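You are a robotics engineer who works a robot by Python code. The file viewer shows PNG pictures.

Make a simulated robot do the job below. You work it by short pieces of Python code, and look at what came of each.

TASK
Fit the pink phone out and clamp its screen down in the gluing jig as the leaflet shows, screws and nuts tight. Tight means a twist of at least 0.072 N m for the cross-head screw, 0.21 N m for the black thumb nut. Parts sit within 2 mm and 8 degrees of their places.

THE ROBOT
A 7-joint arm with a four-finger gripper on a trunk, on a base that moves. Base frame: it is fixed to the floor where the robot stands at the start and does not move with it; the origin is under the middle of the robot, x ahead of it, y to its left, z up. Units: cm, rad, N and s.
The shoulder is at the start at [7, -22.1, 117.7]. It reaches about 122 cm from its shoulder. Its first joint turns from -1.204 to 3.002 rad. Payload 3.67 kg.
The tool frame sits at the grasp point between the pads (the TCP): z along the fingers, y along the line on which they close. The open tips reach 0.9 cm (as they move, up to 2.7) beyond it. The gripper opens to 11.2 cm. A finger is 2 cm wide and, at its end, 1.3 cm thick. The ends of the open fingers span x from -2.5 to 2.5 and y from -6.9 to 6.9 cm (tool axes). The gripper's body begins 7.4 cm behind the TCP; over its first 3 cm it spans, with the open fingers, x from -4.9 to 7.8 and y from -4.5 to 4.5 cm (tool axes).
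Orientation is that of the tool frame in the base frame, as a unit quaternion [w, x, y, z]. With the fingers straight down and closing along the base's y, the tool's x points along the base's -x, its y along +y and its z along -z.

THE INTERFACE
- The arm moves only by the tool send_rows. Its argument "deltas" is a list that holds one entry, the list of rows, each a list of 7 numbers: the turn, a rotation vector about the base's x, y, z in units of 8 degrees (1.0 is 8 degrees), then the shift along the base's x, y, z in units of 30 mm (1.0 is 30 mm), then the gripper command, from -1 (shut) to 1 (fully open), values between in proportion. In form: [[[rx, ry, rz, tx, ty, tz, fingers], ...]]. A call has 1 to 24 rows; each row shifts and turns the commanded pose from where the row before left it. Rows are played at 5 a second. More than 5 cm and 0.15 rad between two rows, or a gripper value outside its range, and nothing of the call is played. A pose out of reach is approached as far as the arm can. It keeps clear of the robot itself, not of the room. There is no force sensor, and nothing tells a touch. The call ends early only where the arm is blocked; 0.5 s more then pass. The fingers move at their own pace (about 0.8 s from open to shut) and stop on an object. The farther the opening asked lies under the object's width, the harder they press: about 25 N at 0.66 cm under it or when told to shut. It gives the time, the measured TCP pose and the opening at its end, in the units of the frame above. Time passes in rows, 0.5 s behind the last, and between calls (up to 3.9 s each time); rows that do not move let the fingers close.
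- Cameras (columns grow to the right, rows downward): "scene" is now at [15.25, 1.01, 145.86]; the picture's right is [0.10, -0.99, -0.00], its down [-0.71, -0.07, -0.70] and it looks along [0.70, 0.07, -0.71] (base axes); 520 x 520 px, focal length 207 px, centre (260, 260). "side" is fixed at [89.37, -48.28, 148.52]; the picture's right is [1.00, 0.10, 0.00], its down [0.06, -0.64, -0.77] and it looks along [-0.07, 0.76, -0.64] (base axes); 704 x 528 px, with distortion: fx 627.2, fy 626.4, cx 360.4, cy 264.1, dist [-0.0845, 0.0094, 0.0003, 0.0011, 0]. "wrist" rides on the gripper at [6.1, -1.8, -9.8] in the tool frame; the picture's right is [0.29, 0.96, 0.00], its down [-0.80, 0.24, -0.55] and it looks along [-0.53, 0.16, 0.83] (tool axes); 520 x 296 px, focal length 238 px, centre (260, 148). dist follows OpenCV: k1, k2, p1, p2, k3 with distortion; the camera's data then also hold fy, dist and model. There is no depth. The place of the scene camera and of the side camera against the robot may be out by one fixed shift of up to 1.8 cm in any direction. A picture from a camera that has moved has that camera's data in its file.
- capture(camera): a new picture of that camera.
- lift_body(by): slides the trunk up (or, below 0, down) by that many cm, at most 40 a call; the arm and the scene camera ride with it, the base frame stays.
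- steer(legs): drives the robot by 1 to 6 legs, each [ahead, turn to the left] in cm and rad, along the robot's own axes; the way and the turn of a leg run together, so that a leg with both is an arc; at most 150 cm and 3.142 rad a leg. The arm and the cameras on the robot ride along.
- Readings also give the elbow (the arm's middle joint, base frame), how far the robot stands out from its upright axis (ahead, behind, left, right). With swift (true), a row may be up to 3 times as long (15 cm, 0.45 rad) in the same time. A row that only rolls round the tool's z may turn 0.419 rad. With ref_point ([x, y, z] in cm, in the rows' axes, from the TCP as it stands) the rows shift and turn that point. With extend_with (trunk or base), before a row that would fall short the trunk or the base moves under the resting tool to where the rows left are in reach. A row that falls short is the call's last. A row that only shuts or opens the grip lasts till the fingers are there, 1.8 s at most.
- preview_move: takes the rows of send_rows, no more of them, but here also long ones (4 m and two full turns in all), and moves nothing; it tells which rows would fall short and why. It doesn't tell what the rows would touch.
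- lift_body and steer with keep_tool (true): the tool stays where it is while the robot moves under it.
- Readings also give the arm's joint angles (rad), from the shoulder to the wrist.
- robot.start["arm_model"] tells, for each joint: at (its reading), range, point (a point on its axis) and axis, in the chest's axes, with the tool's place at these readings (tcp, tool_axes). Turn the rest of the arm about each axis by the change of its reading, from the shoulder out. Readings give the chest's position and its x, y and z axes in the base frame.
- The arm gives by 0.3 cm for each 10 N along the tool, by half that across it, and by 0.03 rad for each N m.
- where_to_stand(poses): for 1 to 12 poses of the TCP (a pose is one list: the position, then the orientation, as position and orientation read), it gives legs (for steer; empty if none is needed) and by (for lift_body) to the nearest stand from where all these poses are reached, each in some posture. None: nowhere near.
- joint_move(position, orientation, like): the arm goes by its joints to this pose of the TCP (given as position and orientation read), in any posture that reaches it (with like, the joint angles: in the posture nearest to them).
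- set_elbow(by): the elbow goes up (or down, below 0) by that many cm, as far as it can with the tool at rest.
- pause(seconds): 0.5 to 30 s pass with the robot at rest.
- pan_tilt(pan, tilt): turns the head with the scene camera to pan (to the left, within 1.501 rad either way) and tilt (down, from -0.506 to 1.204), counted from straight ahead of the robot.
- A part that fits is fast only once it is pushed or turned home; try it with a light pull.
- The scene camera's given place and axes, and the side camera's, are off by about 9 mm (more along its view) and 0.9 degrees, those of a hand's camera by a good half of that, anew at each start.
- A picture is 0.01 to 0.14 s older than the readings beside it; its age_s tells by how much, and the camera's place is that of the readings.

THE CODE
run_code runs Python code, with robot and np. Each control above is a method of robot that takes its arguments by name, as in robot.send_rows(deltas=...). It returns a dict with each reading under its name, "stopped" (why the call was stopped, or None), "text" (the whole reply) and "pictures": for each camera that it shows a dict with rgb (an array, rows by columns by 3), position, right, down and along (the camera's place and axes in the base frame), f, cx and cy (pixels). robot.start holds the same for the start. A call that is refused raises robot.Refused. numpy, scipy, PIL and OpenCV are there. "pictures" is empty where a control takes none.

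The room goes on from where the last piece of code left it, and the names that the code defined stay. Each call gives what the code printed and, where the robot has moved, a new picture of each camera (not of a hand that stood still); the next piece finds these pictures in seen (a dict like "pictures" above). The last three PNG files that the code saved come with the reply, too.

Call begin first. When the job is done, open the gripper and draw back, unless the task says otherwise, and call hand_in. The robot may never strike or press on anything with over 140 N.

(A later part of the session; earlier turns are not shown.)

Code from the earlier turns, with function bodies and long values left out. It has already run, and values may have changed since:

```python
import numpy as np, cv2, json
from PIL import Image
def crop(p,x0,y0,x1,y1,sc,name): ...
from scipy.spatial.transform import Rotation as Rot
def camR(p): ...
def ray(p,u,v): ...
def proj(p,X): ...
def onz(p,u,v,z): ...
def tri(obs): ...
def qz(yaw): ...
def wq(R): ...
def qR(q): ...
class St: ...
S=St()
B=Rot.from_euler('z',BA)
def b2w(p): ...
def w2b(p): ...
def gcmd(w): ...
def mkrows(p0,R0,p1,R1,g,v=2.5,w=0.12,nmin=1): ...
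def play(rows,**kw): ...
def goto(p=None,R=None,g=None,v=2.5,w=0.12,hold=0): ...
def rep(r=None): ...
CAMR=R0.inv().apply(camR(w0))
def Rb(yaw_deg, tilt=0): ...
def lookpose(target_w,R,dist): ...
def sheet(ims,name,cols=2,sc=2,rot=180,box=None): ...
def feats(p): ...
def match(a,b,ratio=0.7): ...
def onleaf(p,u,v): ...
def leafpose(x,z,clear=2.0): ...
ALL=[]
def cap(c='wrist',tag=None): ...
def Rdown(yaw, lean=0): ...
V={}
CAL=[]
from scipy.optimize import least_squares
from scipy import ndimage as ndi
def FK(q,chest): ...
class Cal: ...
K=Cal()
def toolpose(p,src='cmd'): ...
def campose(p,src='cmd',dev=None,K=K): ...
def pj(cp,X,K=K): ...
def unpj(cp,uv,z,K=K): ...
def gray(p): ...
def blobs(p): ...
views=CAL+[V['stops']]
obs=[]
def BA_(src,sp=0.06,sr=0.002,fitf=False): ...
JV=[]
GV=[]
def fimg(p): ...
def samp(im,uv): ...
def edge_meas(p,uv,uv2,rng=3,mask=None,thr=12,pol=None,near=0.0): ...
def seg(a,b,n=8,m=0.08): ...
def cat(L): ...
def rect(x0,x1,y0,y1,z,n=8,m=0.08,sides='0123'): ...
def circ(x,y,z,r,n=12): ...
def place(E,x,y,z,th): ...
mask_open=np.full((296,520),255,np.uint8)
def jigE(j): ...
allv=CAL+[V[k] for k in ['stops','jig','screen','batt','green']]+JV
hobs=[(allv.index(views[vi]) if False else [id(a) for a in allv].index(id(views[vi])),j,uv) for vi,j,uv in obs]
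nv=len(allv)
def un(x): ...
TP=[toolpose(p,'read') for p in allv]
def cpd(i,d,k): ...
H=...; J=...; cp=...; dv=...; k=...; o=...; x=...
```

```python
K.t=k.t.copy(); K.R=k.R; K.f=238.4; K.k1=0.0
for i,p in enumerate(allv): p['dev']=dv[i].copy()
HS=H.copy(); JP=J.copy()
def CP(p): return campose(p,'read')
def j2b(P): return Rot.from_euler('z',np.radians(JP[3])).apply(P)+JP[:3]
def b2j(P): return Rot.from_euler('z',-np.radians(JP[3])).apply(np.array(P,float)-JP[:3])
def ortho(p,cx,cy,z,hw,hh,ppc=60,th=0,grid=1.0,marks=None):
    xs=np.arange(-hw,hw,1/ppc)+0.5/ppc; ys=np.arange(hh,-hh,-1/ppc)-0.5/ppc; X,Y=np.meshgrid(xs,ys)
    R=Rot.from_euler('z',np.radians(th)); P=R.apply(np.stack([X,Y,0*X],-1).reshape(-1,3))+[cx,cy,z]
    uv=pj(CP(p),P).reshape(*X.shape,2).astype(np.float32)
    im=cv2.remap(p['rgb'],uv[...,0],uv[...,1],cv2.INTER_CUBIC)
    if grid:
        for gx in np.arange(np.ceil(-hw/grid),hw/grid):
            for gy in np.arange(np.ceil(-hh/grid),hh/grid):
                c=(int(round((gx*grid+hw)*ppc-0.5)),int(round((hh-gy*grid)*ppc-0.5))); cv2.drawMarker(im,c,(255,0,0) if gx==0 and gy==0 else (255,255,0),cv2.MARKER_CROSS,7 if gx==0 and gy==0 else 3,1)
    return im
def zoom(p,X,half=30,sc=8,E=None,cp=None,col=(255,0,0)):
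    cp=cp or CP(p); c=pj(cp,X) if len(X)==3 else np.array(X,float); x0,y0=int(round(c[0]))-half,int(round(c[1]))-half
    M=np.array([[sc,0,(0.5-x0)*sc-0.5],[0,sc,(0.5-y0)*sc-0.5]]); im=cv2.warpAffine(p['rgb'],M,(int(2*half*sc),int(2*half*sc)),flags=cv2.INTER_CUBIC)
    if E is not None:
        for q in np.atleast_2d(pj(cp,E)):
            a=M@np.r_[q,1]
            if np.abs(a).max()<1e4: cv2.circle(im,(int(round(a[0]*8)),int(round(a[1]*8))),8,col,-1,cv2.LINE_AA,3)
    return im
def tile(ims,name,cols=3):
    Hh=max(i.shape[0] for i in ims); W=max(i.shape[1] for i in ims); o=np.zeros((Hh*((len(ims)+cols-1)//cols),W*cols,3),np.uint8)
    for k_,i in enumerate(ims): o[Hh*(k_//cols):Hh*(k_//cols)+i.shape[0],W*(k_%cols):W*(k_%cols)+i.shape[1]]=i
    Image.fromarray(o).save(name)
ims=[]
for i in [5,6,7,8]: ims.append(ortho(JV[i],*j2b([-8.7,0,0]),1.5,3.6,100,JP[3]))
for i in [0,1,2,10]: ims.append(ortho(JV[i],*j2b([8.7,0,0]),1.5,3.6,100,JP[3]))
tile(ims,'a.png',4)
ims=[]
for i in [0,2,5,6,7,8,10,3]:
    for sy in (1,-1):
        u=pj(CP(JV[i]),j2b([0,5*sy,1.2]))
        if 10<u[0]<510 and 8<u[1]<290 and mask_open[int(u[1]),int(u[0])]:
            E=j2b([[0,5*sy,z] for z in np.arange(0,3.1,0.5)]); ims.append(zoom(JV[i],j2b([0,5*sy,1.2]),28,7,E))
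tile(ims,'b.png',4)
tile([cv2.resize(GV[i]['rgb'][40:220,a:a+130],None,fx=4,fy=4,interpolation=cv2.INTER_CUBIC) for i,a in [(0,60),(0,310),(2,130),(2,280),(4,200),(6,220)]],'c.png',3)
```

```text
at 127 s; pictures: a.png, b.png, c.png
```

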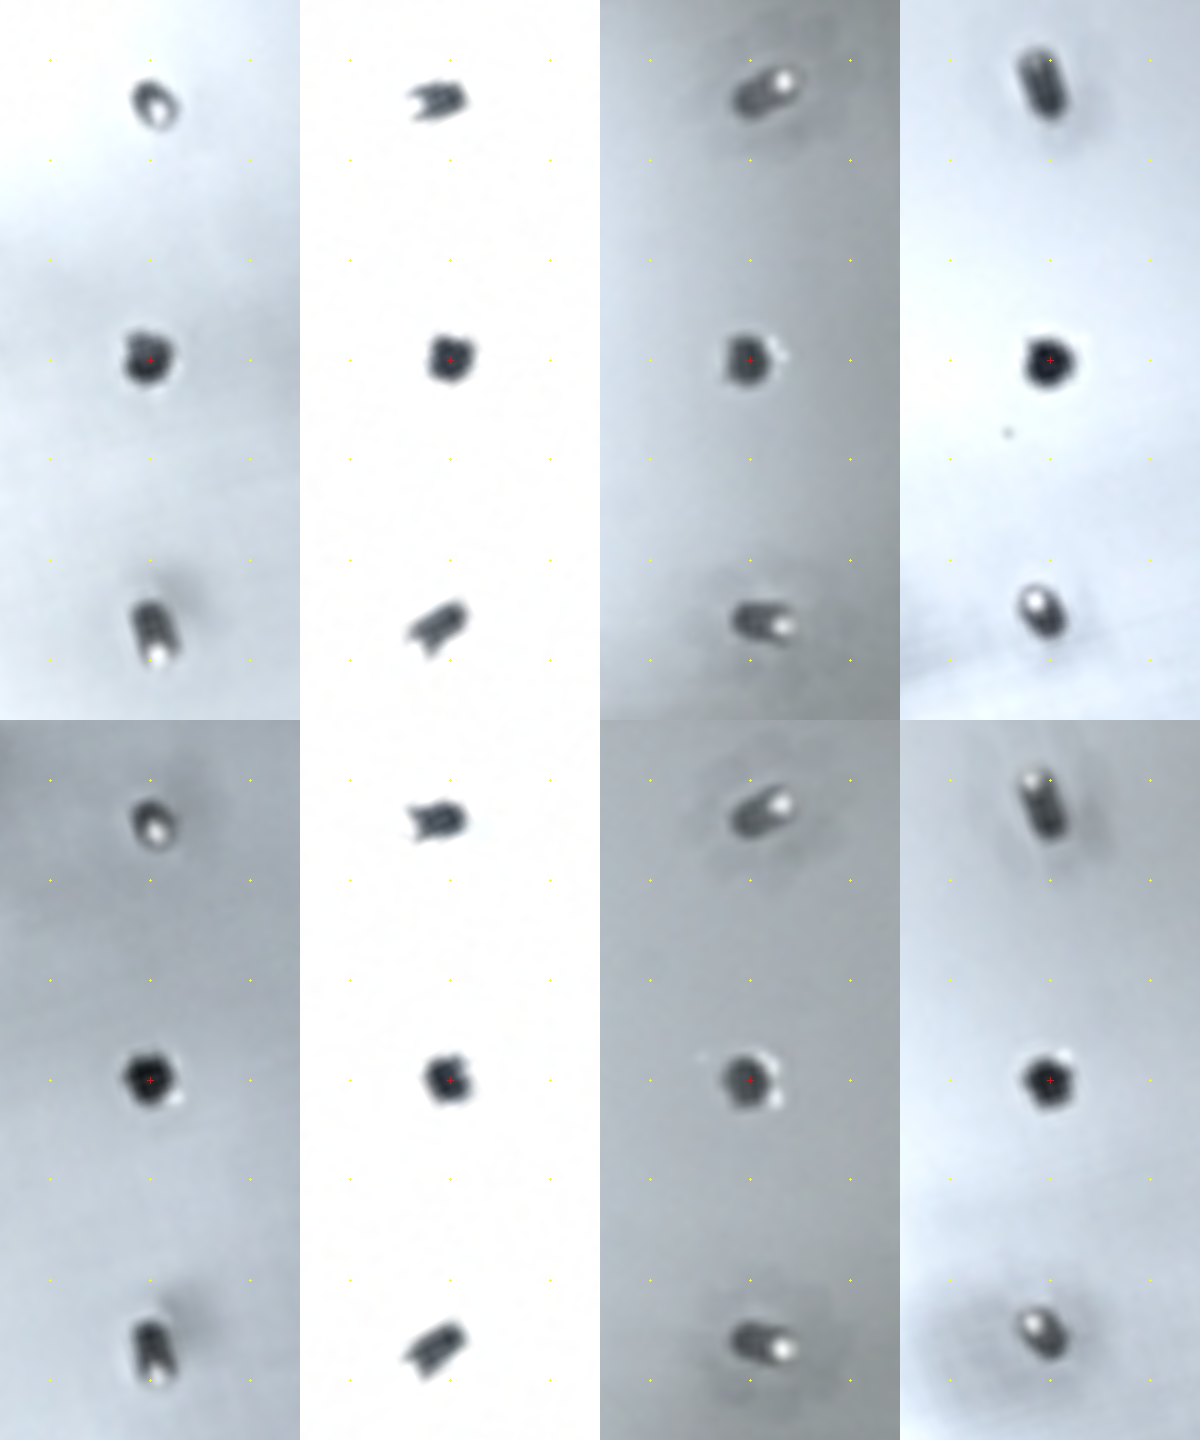

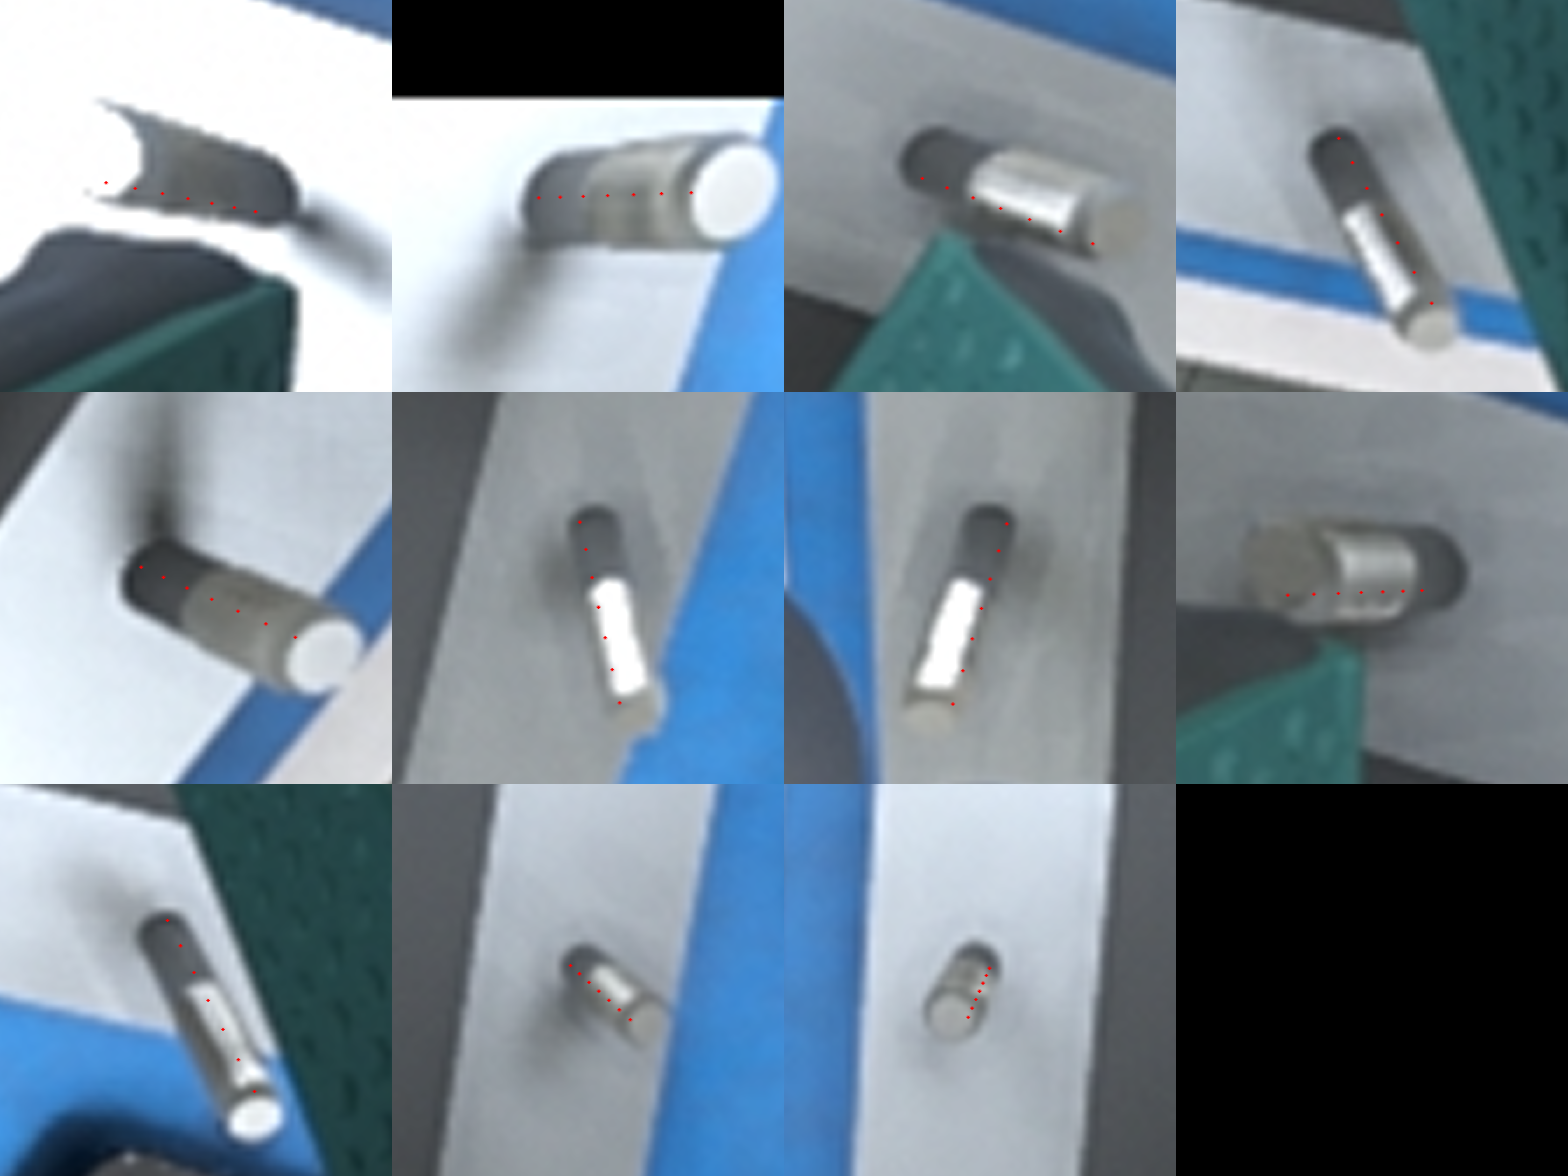

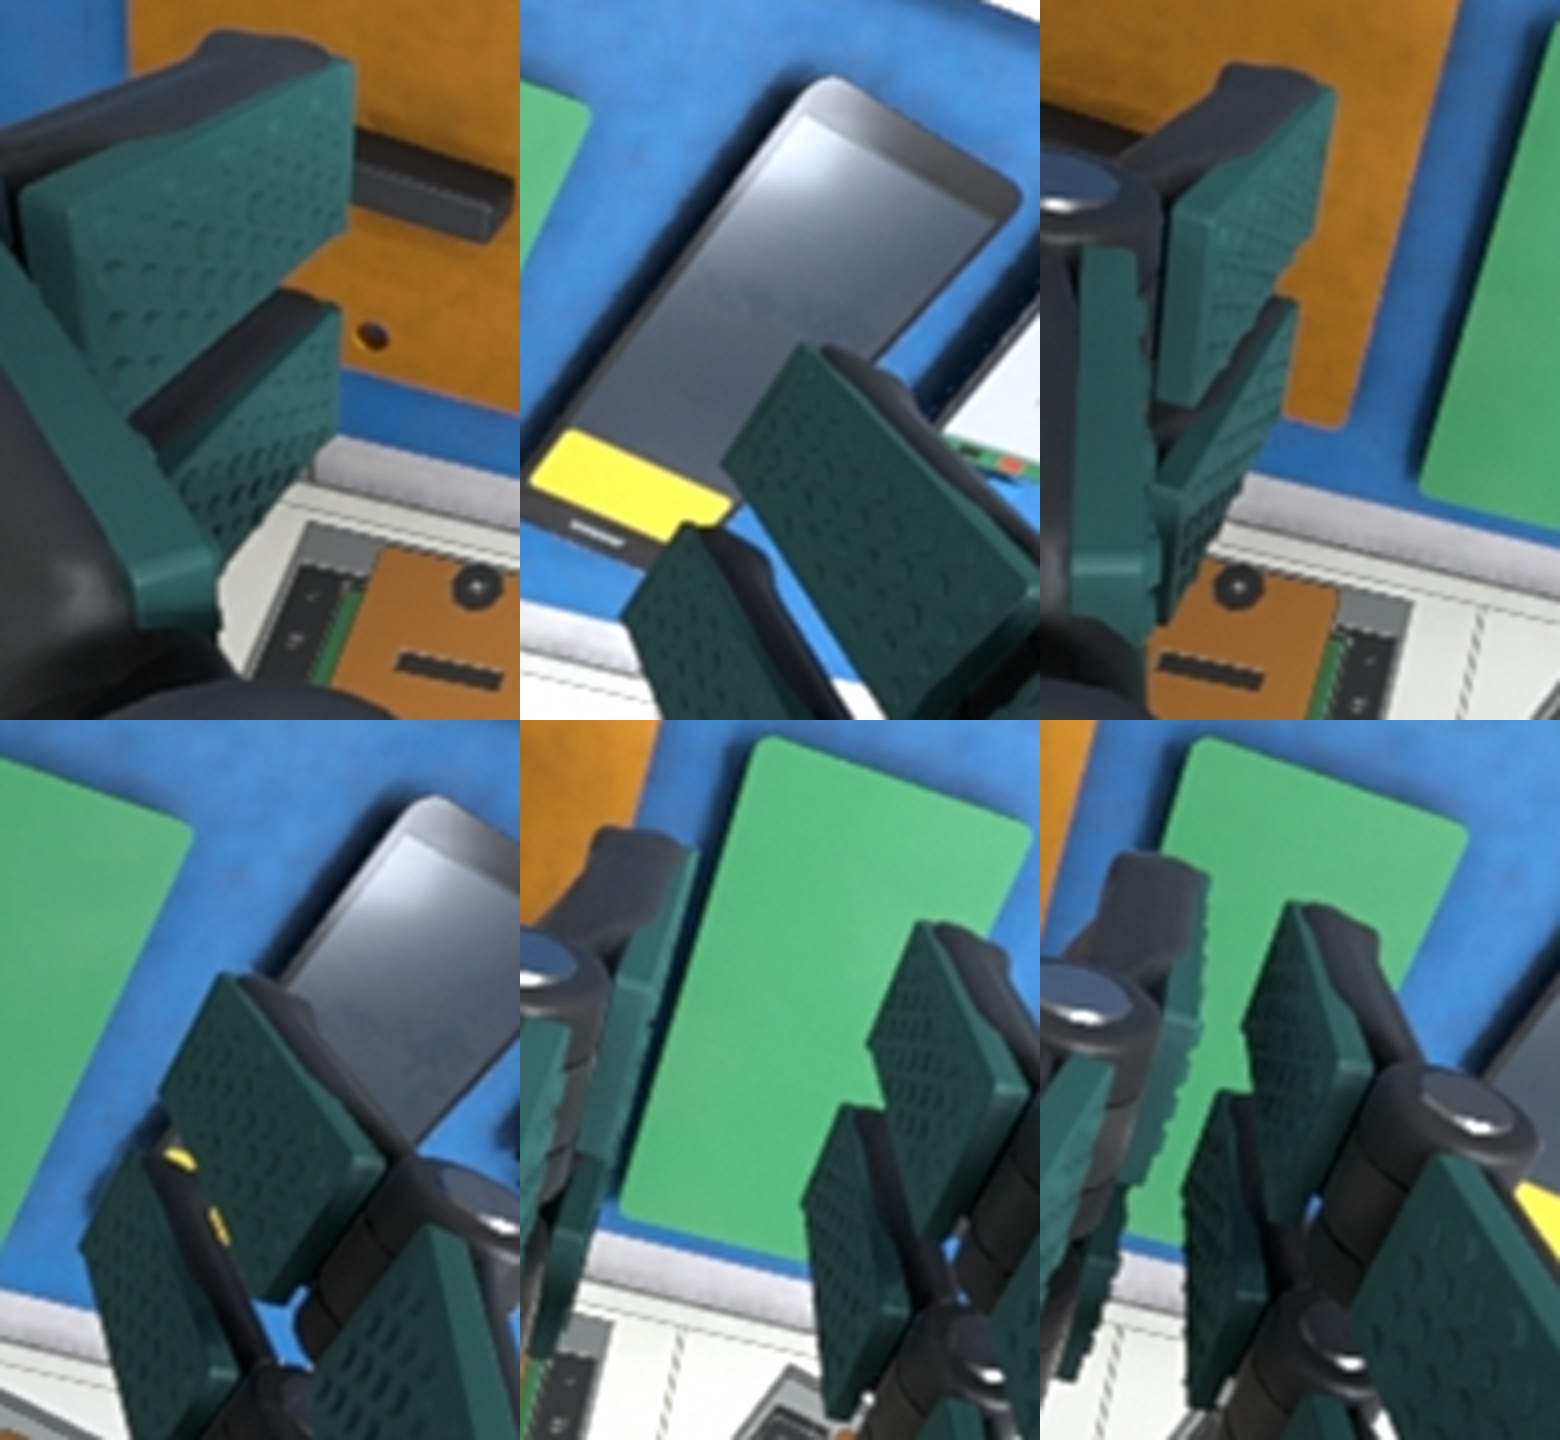

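```python
CT=(K.t,K.R.as_matrix())
def tray(uv):
    x=(np.array(uv,float)-K.c)/K.f; return CT[1]@np.r_[x,1]
def onpl(uv,ax,val):
    d=tray(uv); return K.t+d*(val-K.t[ax])/d[ax]
D=[(11.18,-1,60,[(355,62),(349,232),(340,308),(338,432)]),(11.18,1,310,[(283,343),(200,462),(164,522),(101,617)]),(7,-1,130,[(296,90),(271,238),(258,302),(243,415)]),(7,1,280,[(222,252),(158,372),(128,433),(79,528)]),(3,1,200,[(400,202),(346,325),(320,387),(280,482)]),(3,-1,200,[(178,128)]),(1,1,220,[(248,182),(201,310),(178,375),(141,472)]),(1,-1,220,[(172,155)])]
for wd,sg,a,cs in D:
    print(wd,sg)
    for c,xx in zip(cs,[2.45,0.5,-0.5,-2.45]):
        uv=(a+(c[0]+.5)/4-.5,40+(c[1]+.5)/4-.5); print('   ',onpl(uv,1,sg*wd/2),onpl(uv,0,xx))
```

```text
11.18 -1
    [ 2.551 -5.59   0.555] [ 2.45  -5.697  0.852]
    [ 0.549 -5.59   0.648] [ 0.5   -5.623  0.741]
    [-0.396 -5.59   0.492] [-0.5   -5.65   0.658]
    [-2.379 -5.59   0.647] [-2.45  -5.621  0.734]
11.18 1
    [2.542 5.59  0.611] [2.45  5.781 0.881]
    [0.596 5.59  0.672] [0.5   5.719 0.856]
    [-0.43   5.59   0.595] [-0.5    5.669  0.707]
    [-2.344  5.59   0.581] [-2.45   5.683  0.713]
7 -1
    [ 2.61  -3.5    1.714] [ 2.45  -3.577  2.244]
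    [ 0.627 -3.5    1.827] [ 0.5   -3.539  2.098]
    [-0.262 -3.5    1.687] [-0.5   -3.563  2.12 ]
    [-2.473 -3.5    2.189] [-2.45  -3.495  2.156]
7 1
    [2.541 3.5   1.997] [2.45  3.636 2.3  ]
    [0.587 3.5   2.045] [0.5   3.584 2.233]
    [-0.482  3.5    1.992] [-0.5    3.514  2.024]
    [-2.383  3.5    1.977] [-2.45   3.542  2.07 ]
3 1
    [2.541 1.5   2.244] [2.45  1.585 2.554]
    [0.583 1.5   2.363] [0.5   1.55  2.546]
    [-0.505  1.5    2.367] [-0.5    1.498  2.359]
    [-2.367  1.5    2.383] [-2.45   1.532  2.503]
3 -1
    [ 2.025 -1.5    4.225] [ 2.45  -1.533  2.759]
1 1
    [2.514 0.5   2.234] [2.45  0.541 2.449]
    [0.608 0.5   2.19 ] [0.5   0.545 2.427]
    [-0.44   0.5    2.103] [-0.5    0.521  2.212]
    [-2.307  0.5    2.164] [-2.45   0.539  2.368]
1 -1
    [ 2.412 -0.5    2.719] [ 2.45  -0.513  2.591]
at 127 s; pictures: none, as the robot has not moved
```

```python
def tipz(w): return 2.7-(6.04-np.sqrt(6.04**2-(w/2-1.3)**2))
def fit(Efun,x0,vs,rngs=(4,2.5,1.5),prior=None,mask=mask_open,pol=None,thr=10,near=0.3,verbose=True,vis=None):
    x=np.array(x0,float); x0=x.copy(); cps=[CP(p) for p in vs]
    for rng in rngs:
        E=Efun(x); M=[]
        for p,cp in zip(vs,cps):
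            mk=mask(p) if callable(mask) else mask
            m,n,ok=edge_meas(p,pj(cp,E[0]),pj(cp,E[0]+0.01*E[1]),rng,mk,thr=thr,pol=pol,near=near); ok&=((E[0]-cp[0])@cp[1])[:,2]>3
            if vis is not None: ok&=vis(E,cp)
            M.append((m[ok],n[ok],np.nonzero(ok)[0]))
        def res(x):
            E=Efun(x); r=np.concatenate([((pj(cp,E[0][ix])-m)*n).sum(1)/0.3 for cp,(m,n,ix) in zip(cps,M)])
            return np.r_[r,(x-x0)/(np.array(prior) if prior is not None else 10)]
        o=least_squares(res,x,loss='cauchy'); x=o.x
    if verbose: print('fit',x,'n',[len(m[0]) for m in M],'med px %.2f'%(np.median(np.abs(o.fun[:-len(x)]))*0.3))
    return x
def outward(E,cp):
    # edges (ccw seen from above) whose outer side faces the camera
    n=np.c_[E[1][:,1],-E[1][:,0]]; return ((cp[0][:2]-E[0][:,:2])*n).sum(1)
def away(E,cp): return outward(E,cp)<0
def facing(E,cp): return outward(E,cp)>2
sA=HS[4]; thA=np.degrees(np.arctan2(*(HS[3]-HS[5])[[1,0]]))-90; sB=HS[1]; thB=np.degrees(np.arctan2(*(HS[0]-HS[2])[[1,0]]))-90
print(sA,thA,sB,thB)
tile([ortho(CAL[i],*sA,3.5,5,70,thA) for i in (2,5,8,11)]+[ortho(CAL[i],*sB,3.5,5,70,thB) for i in (2,5,8,11)],'a.png',4)
# mat front edge
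print(unpj(CP(V['screws']),(389.5-400/3,259.5-381/3),0.3))
m=fit(lambda x:seg((-26,x[0]-13*x[2],x[1]),(0,x[0]+13*x[2],x[1]),30),[-7.8,0.3,0],[p for p in allv],rngs=(6,3,2),pol=[.7,.5,0.2])
# jig bottom edge
m=fit(lambda x:place(rect(-10.5,10.5,-6.8,6.8,x[0],12),*JP[:4]),[-1.2],allv,vis=facing,rngs=(3,2))
tile([zoom(CAL[i],[-21.3,-4.1,1.2],45,5) for i in (0,1,3,4,6,7,8,9,10)],'b.png',3)
```

```text
[-14.529   3.444   1.497] -0.6002473934895107 [-21.94    5.047   1.495] -4.4578401506909415
[-20.25  -7.21   0.3 ]
fit [-7.252  0.215 -0.005] n [15, 12, 27, 16, 9, 16, 28, 27, 22, 28, 17, 17, 30, 30, 30, 0, 0, 0, 0, 3, 0, 15, 14, 18, 27, 18, 29, 30, 13] med px 0.11
fit [-1.142] n [0, 11, 12, 12, 12, 12, 12, 20, 12, 15, 2, 0, 12, 10, 0, 10, 0, 12, 0, 9, 0, 0, 0, 0, 0, 12, 0, 0, 0] med px 0.19
at 127 s; pictures: a.png, b.png
```

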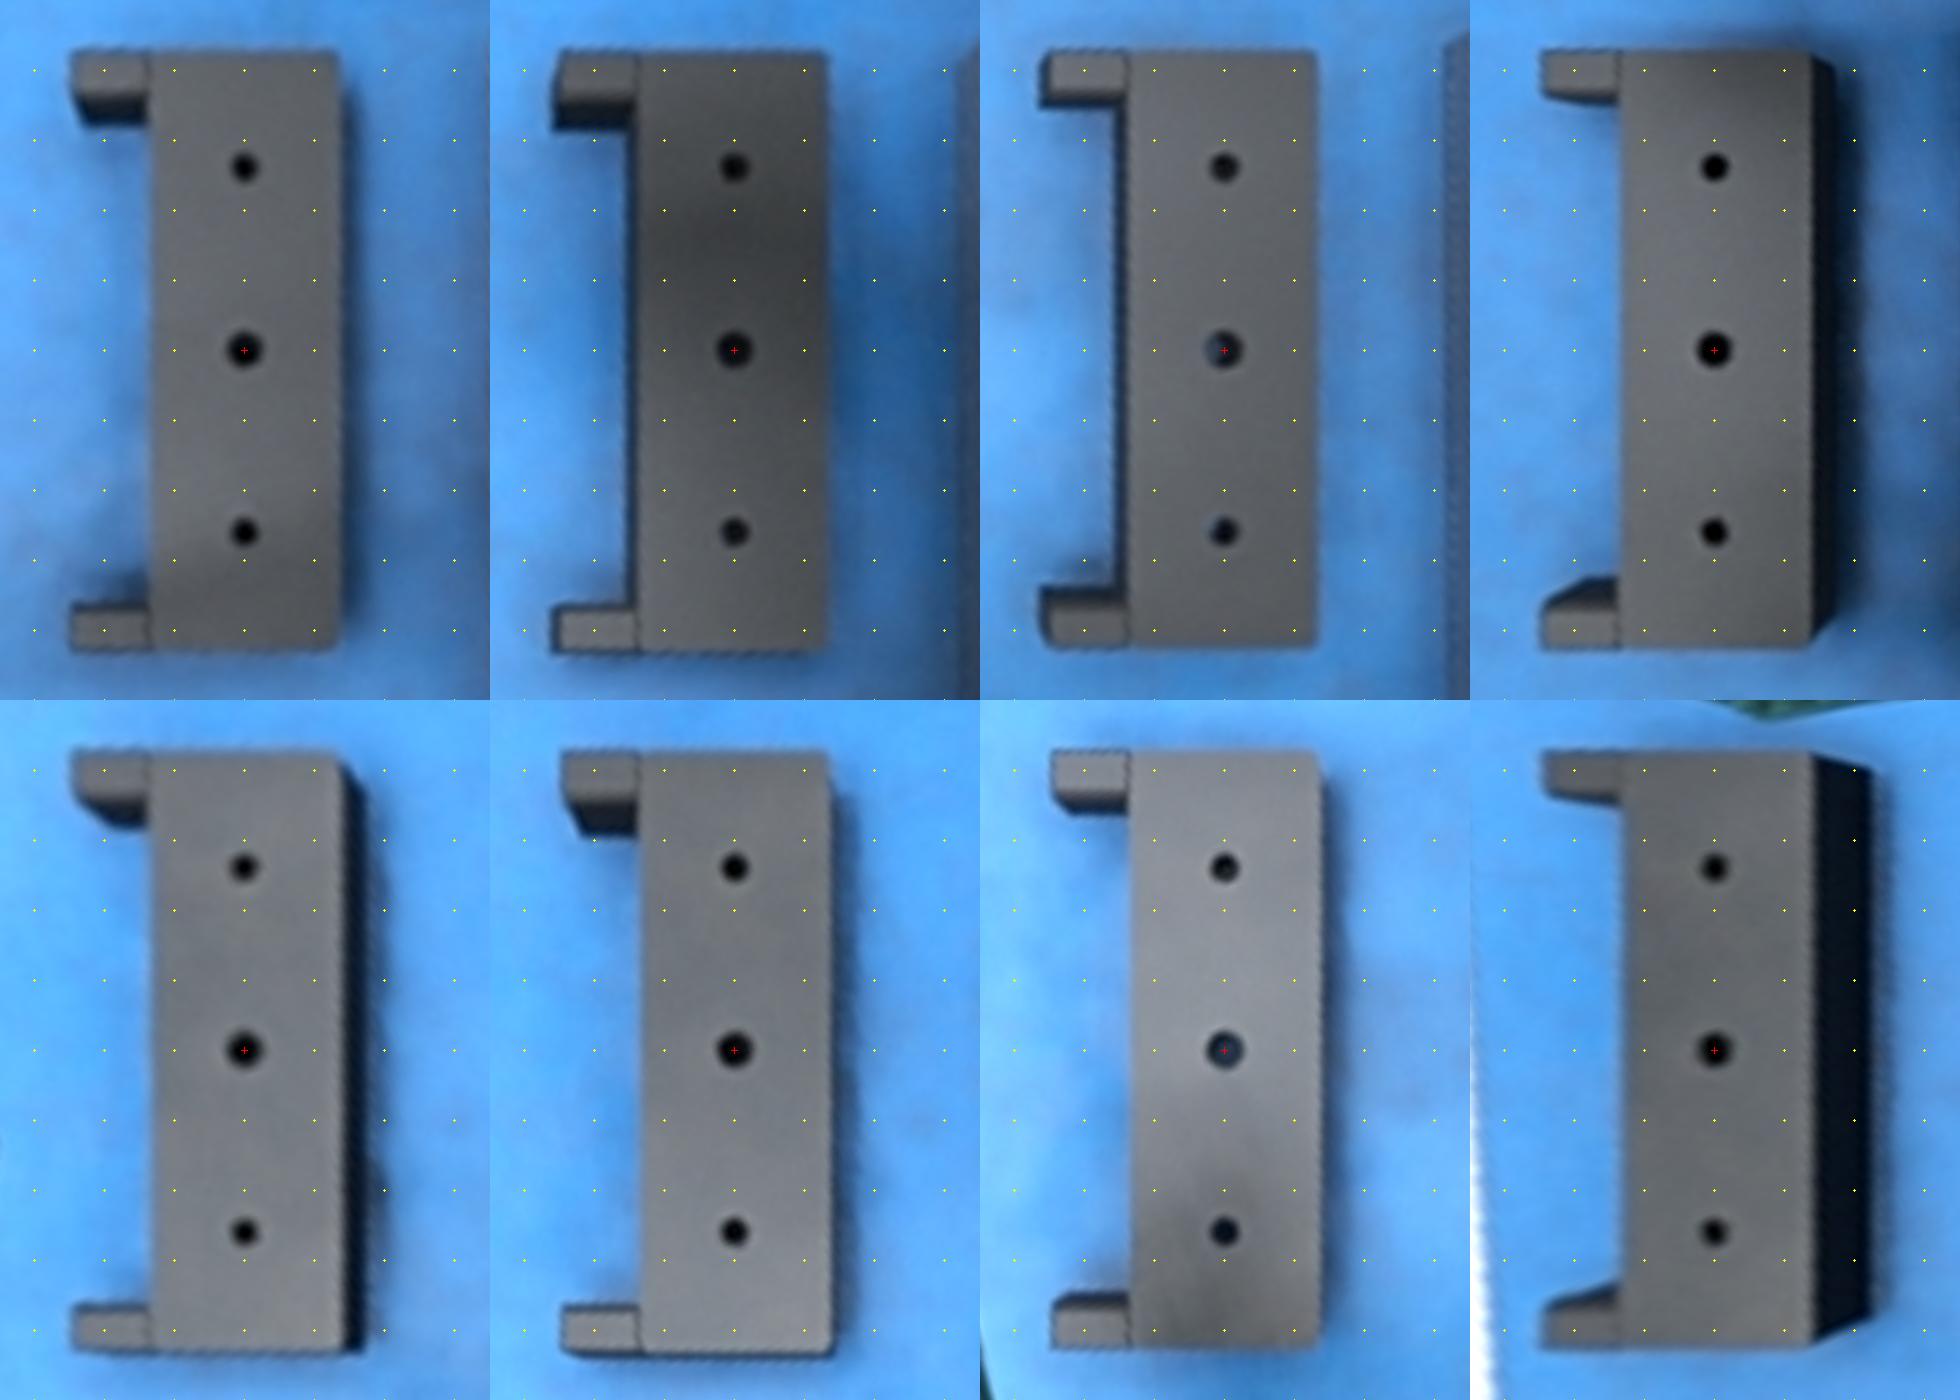

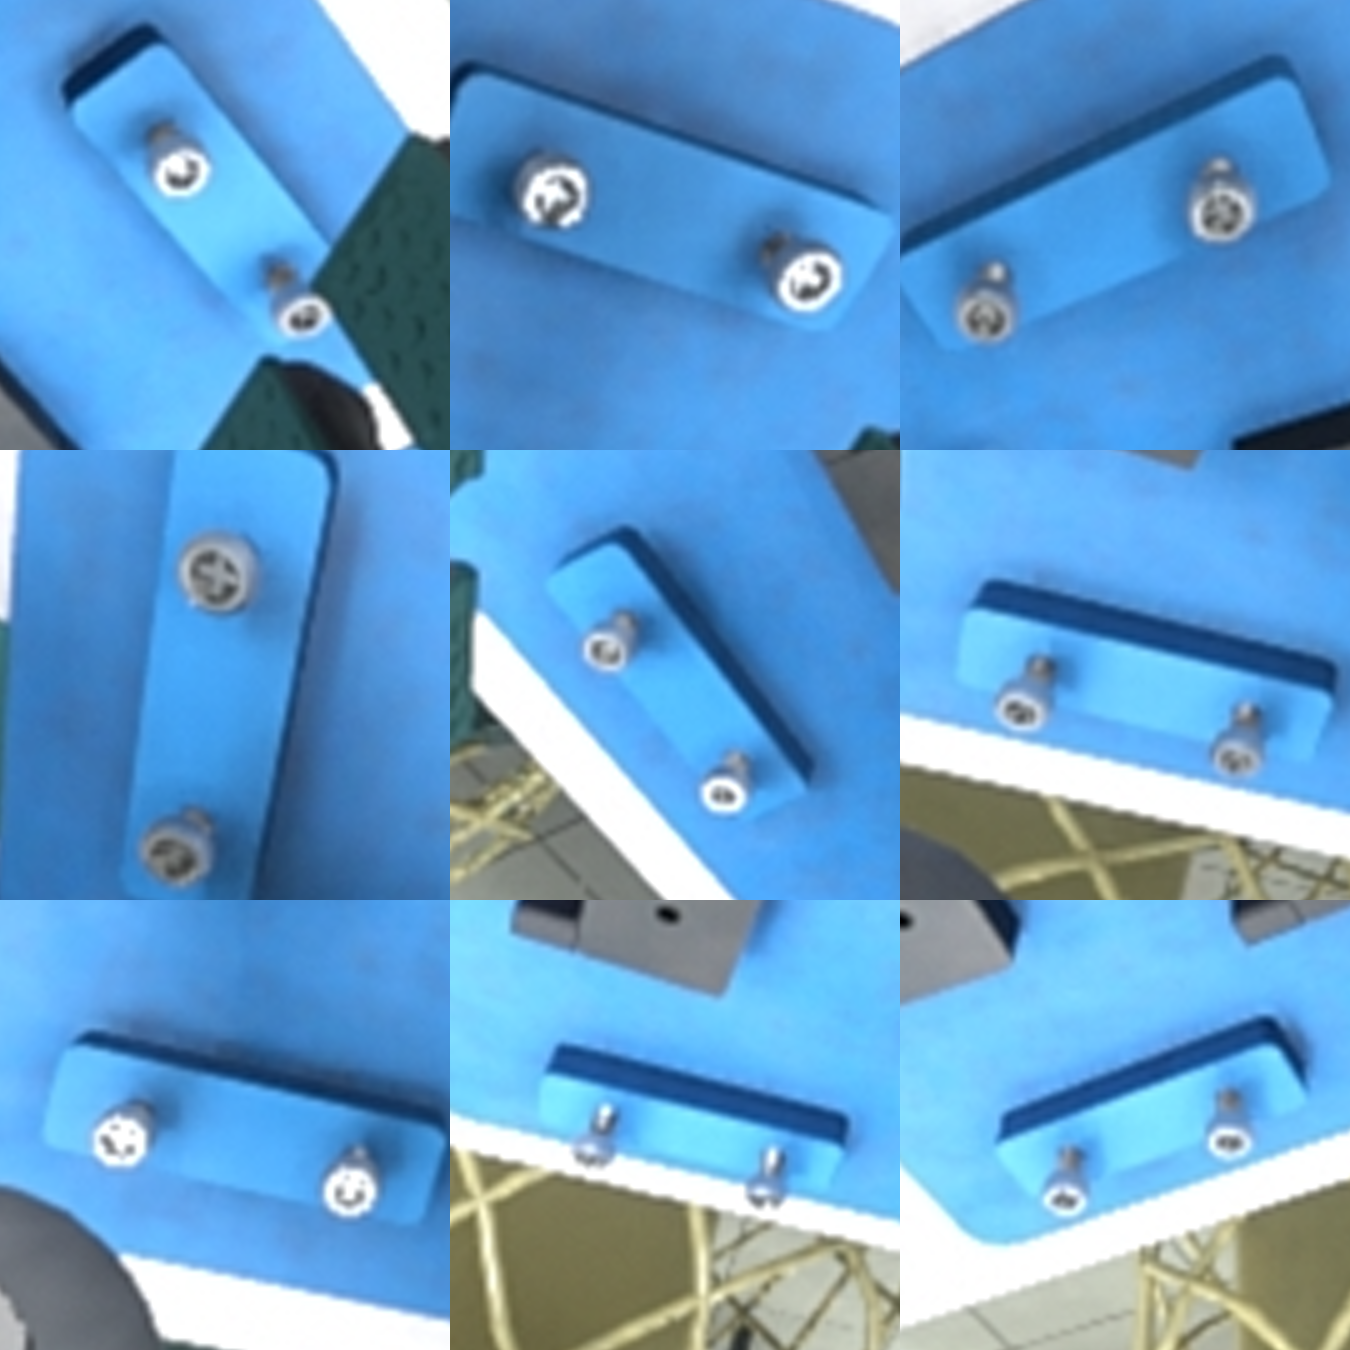

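```python
def box(x0,x1,y0,y1,z0,z1): return np.array([[x,y,z] for x in(x0,x1) for y in (y0,y1) for z in (z0,z1)],float)
def fillhull(m,uv,dil=0):
    h=cv2.convexHull(np.clip(uv,-3000,3000).astype(np.float32)).reshape(-1,2); cv2.fillConvexPoly(m,h.round().astype(np.int32),0)
    if dil: cv2.polylines(m,[h.round().astype(np.int32)],True,0,dil*2)
_mc={}
def gmask(w):
    w=round(w,1)
    if w in _mc: return _mc[w]
    m=np.full((296,520),255,np.uint8); tz=tipz(w)-0.1
    cv2.fillPoly(m,[np.array([[0,275],[40,255],[70,220],[125,205],[165,215],[183,246],[390,270],[420,262],[470,280],[480,296],[0,296]])],0)
    for sg in (-1,1):
        for sx in (-1,1):
            fillhull(m,pj(CT,box(0.45*sx,2.55*sx,sg*w/2,sg*(w/2+1.35),tz-4.2,tz)),2)
            kn=box(0.4*sx,2.6*sx,sg*(w/2+0.15),sg*(w/2+1.9),tz-5.4,tz-3.9)
            fillhull(m,pj(CT,np.vstack([kn,box(0.4*sx,2.6*sx,sg*1.2,sg*3.4,-7.6,-7.0)])),3)
    _mc[w]=m; return m
def pmask(p):
    m=gmask(p['grip']+0.05).copy()
    for bx in p.get('occ',[]): fillhull(m,pj(CT,bx),3)       # held things (tool frame)
    for bx in p.get('socc',[]): fillhull(m,pj(CP(p),bx),2)   # standing things (bench frame)
    return m
def jig_edges():
    E=place(cat([rect(-10.527,10.527,-6.826,6.826,0,24,0.02),rect(-5.997,5.997,-3.403,3.403,0.08,16,0.04)]),*JP[:4])
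    return E[0],E[1],np.r_[np.tile([-1,-0.3,0],(96,1)),np.tile([.58,.58,.58],(64,1))]
STAT=[jig_edges()]   # static edges
SOCC=[j2b(box(-.5,.5,sy*5.25-.5,sy*5.25+.5,0,3.4)) for sy in (-1,1)]
SPTS=[]              # static dark holes
def findblob(p,uv,rad,b=None):
    b=blobs(p) if b is None else b
    if len(b)==0: return None
    d=np.linalg.norm(b[:,:2]-uv,axis=1); return b[d.argmin(),:2] if d.min()<rad else None
def locate(p,verbose=True,sp=0.05,sr=0.0008,rngs=(4,2.5,1.5)):
    X=np.vstack([e[0] for e in STAT]); T=np.vstack([e[1] for e in STAT]); PL=np.vstack([e[2] for e in STAT])
    p['socc']=list(SOCC); tp,tR=toolpose(p,'read'); fp,fR=toolpose(p,'fk')
    d0=np.r_[(fp-tp)*[0.4,0.4,0.15]+[0.01,0,0],0.5*(fR*tR.inv()).as_rotvec()]; d=d0.copy()
    for rng in rngs:
        p['dev']=d; cp=CP(p); mk=pmask(p)
        m,n,ok=edge_meas(p,pj(cp,X),pj(cp,X+0.01*T),rng,mk,pol=PL,thr=8,near=0.3); ok&=((X-cp[0])@cp[1])[:,2]>3
        def res(d):
            cp=campose(p,'read',d); return np.r_[((pj(cp,X[ok])-m[ok])*n[ok]).sum(1)/0.3,(d-d0)[:3]/sp,(d-d0)[3:]/sr]
        o=least_squares(res,d,loss=lambda z:np.array([np.r_[np.log1p(z[:-6]),z[-6:]],np.r_[1/(1+z[:-6]),np.ones(6)],np.r_[-1/(1+z[:-6])**2,np.zeros(6)]]),x_scale=[.05]*3+[.001]*3); d=o.x
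    p['dev']=d; p['used']=X[ok]; tp=tp+d[:3]; tR=Rot.from_rotvec(d[3:])*tR; p['P']=tp; p['R']=tR
    if verbose: print('loc',tp,'n',ok.sum(),'med %.2f'%(np.median(np.abs(o.fun[:-6]))*0.3 if ok.sum() else -1),'-cmd',tp-w2b(p['cp']),np.degrees((tR*(B.inv()*p['cR']).inv()).as_rotvec()),'-read',d[:3],np.degrees(d[3:]))
    return tp,tR
def ovl(p,E=None,sc=3,mask=False):
    im=cv2.resize(p['rgb'],None,fx=sc,fy=sc,interpolation=cv2.INTER_CUBIC)
    if mask:
        for c in cv2.findContours(pmask(p),cv2.RETR_LIST,cv2.CHAIN_APPROX_SIMPLE)[0]: cv2.polylines(im,[(c*sc+sc//2).astype(np.int32)],True,(255,255,0),1)
    if E is not None and len(E):
        for q in pj(CP(p),E):
            if np.abs(q).max()<2000: cv2.circle(im,tuple(int(round(a)) for a in ((q+.5)*sc-.5)*8),9,(255,0,0),-1,cv2.LINE_AA,3)
    return im
def gb(p=None,R=None,**kw): return goto(None if p is None else b2w(p),R,**kw)
def mv(d,**kw): return goto(S.p+B.apply(d),**kw)
gb([8,1,12],Rb(-135),g=gcmd(9.8)); gb([8.3,1.2,6],Rb(-270),hold=2)
p=cap(); locate(p); tile([ovl(p,p['used'],2,True)]+[ovl(GV[i],None,2,True) for i in (2,4,6)],'a.png',2)
for d in [(0,0,0),(.05,0,0),(.05,0,0),(.05,0,0),(-.05,0,0),(-.05,0,0),(0,.05,0),(0,.05,0),(0,-.05,0),(0,0,-.1),(0,0,-.5),(0,0,-1),(0,0,1.6)]:
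    mv(d); print(d,end=' '); locate(cap())
```

```text
loc [8.773 1.172 6.134] n 66 med 0.06 -cmd [ 0.473 -0.028  0.134] [0.095 0.037 0.177] -read [ 0.013  0.092 -0.056] [-0.003 -0.023 -0.004]
(0, 0, 0) loc [8.761 1.185 6.133] n 66 med 0.09 -cmd [ 0.461 -0.015  0.133] [0.066 0.082 0.303] -read [ 0.019  0.096 -0.067] [ 0.028 -0.075 -0.036]
(0.05, 0, 0) loc [8.758 1.183 6.12 ] n 66 med 0.08 -cmd [ 0.408 -0.017  0.12 ] [0.069 0.082 0.313] -read [ 0.011  0.085 -0.08 ] [ 0.031 -0.075 -0.026]
(0.05, 0, 0) loc [8.828 1.289 6.098] n 67 med 0.07 -cmd [0.428 0.089 0.098] [0.067 0.069 0.383] -read [ 0.06  -0.068 -0.052] [ 0.029 -0.088  0.044]
(0.05, 0, 0) loc [8.833 1.289 6.101] n 67 med 0.06 -cmd [0.383 0.089 0.101] [0.067 0.072 0.387] -read [ 0.056 -0.063 -0.039] [ 0.029 -0.086  0.048]
(-0.05, 0, 0) loc [8.872 1.292 6.097] n 66 med 0.08 -cmd [0.472 0.092 0.097] [0.095 0.06  0.351] -read [ 0.072 -0.06  -0.033] [ 0.057 -0.097  0.013]
(-0.05, 0, 0) loc [8.74  1.257 6.112] n 67 med 0.06 -cmd [0.39  0.057 0.112] [0.07  0.082 0.321] -read [0.027 0.029 0.082] [ 0.032 -0.076 -0.017]
(0, 0.05, 0) loc [8.707 1.41  6.133] n 68 med 0.05 -cmd [0.357 0.16  0.133] [0.08  0.108 0.316] -read [ 0.073  0.051 -0.037] [ 0.042 -0.05  -0.022]
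(0, 0.05, 0) loc [8.769 1.502 6.094] n 67 med 0.08 -cmd [0.419 0.202 0.094] [0.076 0.123 0.329] -read [-0.001 -0.012 -0.056] [ 0.037 -0.034 -0.009]
(0, -0.05, 0) loc [8.767 1.406 6.058] n 68 med 0.06 -cmd [0.417 0.156 0.058] [0.142 0.153 0.316] -read [-0.01   0.076 -0.052] [ 0.006 -0.064 -0.022]
(0, 0, -0.1) loc [8.809 1.407 5.946] n 66 med 0.08 -cmd [0.459 0.157 0.046] [0.079 0.127 0.323] -read [ 0.014  0.086 -0.104] [ 0.04  -0.03  -0.015]
(0, 0, -0.5) loc [8.715 1.375 5.523] n 62 med 0.05 -cmd [0.365 0.125 0.123] [0.109 0.115 0.313] -read [ 0.006  0.066 -0.017] [ 0.071 -0.042 -0.026]
(0, 0, -1) loc [8.872 1.274 4.526] n 56 med 0.08 -cmd [0.522 0.024 0.126] [0.102 0.219 0.335] -read [0.041 0.186 0.056] [ 0.025 -0.095 -0.003]
(0, 0, 1.6) loc [8.712 1.296 6.235] n 69 med 0.04 -cmd [0.362 0.046 0.235] [0.112 0.132 0.312] -read [ 0.079 -0.018  0.025] [ 0.073 -0.025 -0.027]
at 143 s; pictures: scene, wrist, side
```

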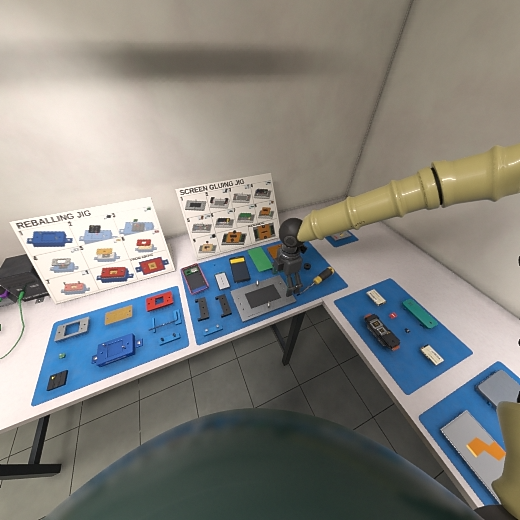

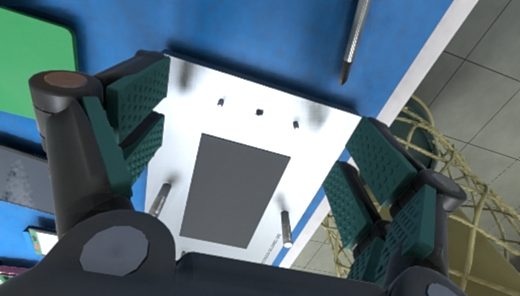

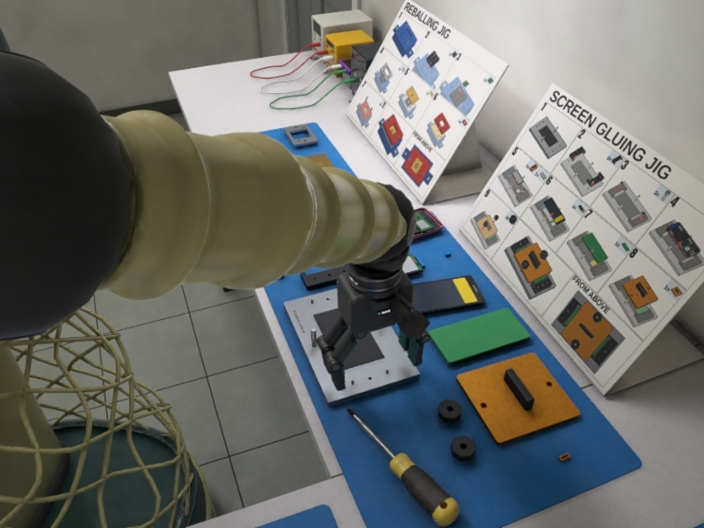

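```python
for p in ALL[-14:]: print(p['q'],p['chest'][0],w2b(p['tp']),toolpose(p,'fk')[0],p['P'])
print(S.last['text'])
p=ALL[-1]
tile([ovl(p,p['used'],1.8 and 2,True)[:,:990]]+[ovl(GV[i],None,2,True)[:,:990] for i in (2,4,6)],'a.png',2)
```

```text
[1.995 0.443 0.853 1.984 1.759 0.955 2.402] [ 22.74  14.75 117.79] [8.76 1.08 6.19] [8.774 1.151 6.07 ] [8.773 1.172 6.134]
[1.995 0.443 0.853 1.984 1.759 0.955 2.4  ] [ 22.74  14.76 117.79] [8.742 1.089 6.2  ] [8.774 1.151 6.07 ] [8.761 1.185 6.133]
[1.995 0.443 0.853 1.984 1.759 0.955 2.4  ] [ 22.74  14.76 117.79] [8.747 1.098 6.2  ] [8.774 1.151 6.07 ] [8.758 1.183 6.12 ]
[1.995 0.443 0.853 1.983 1.759 0.955 2.396] [ 22.74  14.76 117.79] [8.768 1.357 6.15 ] [8.81  1.199 6.079] [8.828 1.289 6.098]
[1.995 0.443 0.853 1.983 1.759 0.955 2.396] [ 22.74  14.76 117.79] [8.777 1.353 6.14 ] [8.81  1.199 6.079] [8.833 1.289 6.101]
[1.995 0.443 0.853 1.981 1.759 0.955 2.396] [ 22.74  14.76 117.79] [8.799 1.352 6.13 ] [8.881 1.296 6.098] [8.872 1.292 6.097]
[1.995 0.442 0.853 1.983 1.759 0.955 2.4  ] [ 22.74  14.75 117.79] [8.713 1.228 6.03 ] [8.767 1.204 6.072] [8.74  1.257 6.112]
[1.993 0.44  0.855 1.979 1.761 0.955 2.398] [ 22.75  14.76 117.79] [8.634 1.359 6.17 ] [8.692 1.383 6.059] [8.707 1.41  6.133]
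[1.993 0.44  0.855 1.977 1.763 0.955 2.395] [ 22.75  14.76 117.79] [8.77  1.514 6.15 ] [8.739 1.454 6.078] [8.769 1.502 6.094]
[1.993 0.442 0.855 1.979 1.761 0.955 2.396] [ 22.74  14.76 117.79] [8.777 1.33  6.11 ] [8.778 1.374 6.074] [8.767 1.406 6.058]
[1.991 0.442 0.853 1.979 1.759 0.953 2.396] [ 22.74  14.75 117.79] [8.795 1.321 6.05 ] [8.815 1.317 5.879] [8.809 1.407 5.946]
[1.986 0.438 0.85  1.977 1.752 0.948 2.402] [ 22.74  14.77 117.79] [8.709 1.309 5.54 ] [8.755 1.373 5.463] [8.715 1.375 5.523]
[1.976 0.436 0.841 1.976 1.74  0.937 2.405] [ 22.74  14.74 117.79] [8.831 1.088 4.47 ] [8.855 1.201 4.528] [8.872 1.274 4.526]
[1.998 0.442 0.853 1.983 1.763 0.953 2.398] [ 22.76  14.76 117.79] [8.633 1.314 6.21 ] [8.732 1.263 6.244] [8.712 1.296 6.235]
clock: 142.8
position: [87.14, 8.94, 86.21]
orientation: [-0.001, 0.856, -0.517, -0.001]
grip_width: 9.8
joint angles: [1.998, 0.442, 0.853, 1.983, 1.763, 0.953, 2.398]
elbow: [73.42, -28.5, 135.43]
joints allow a turn about the tool's z of: [1.396, -5.411]
trunk travel left (down, up): [-62.5, 21.5]
robot x, y, heading: [22.52, 14.76, -0.027]
stands out: [71.8, 28.0, 30.0, 51.1]
chest position: [22.76, 14.76, 117.79]
chest axes: [[0.9996, -0.0284, -0.0004], [0.0284, 0.9996, 0.0003], [0.0004, -0.0003, 1.0]]
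head pan, tilt: [0.101, 0.791]
at 143 s; pictures: a.png
```

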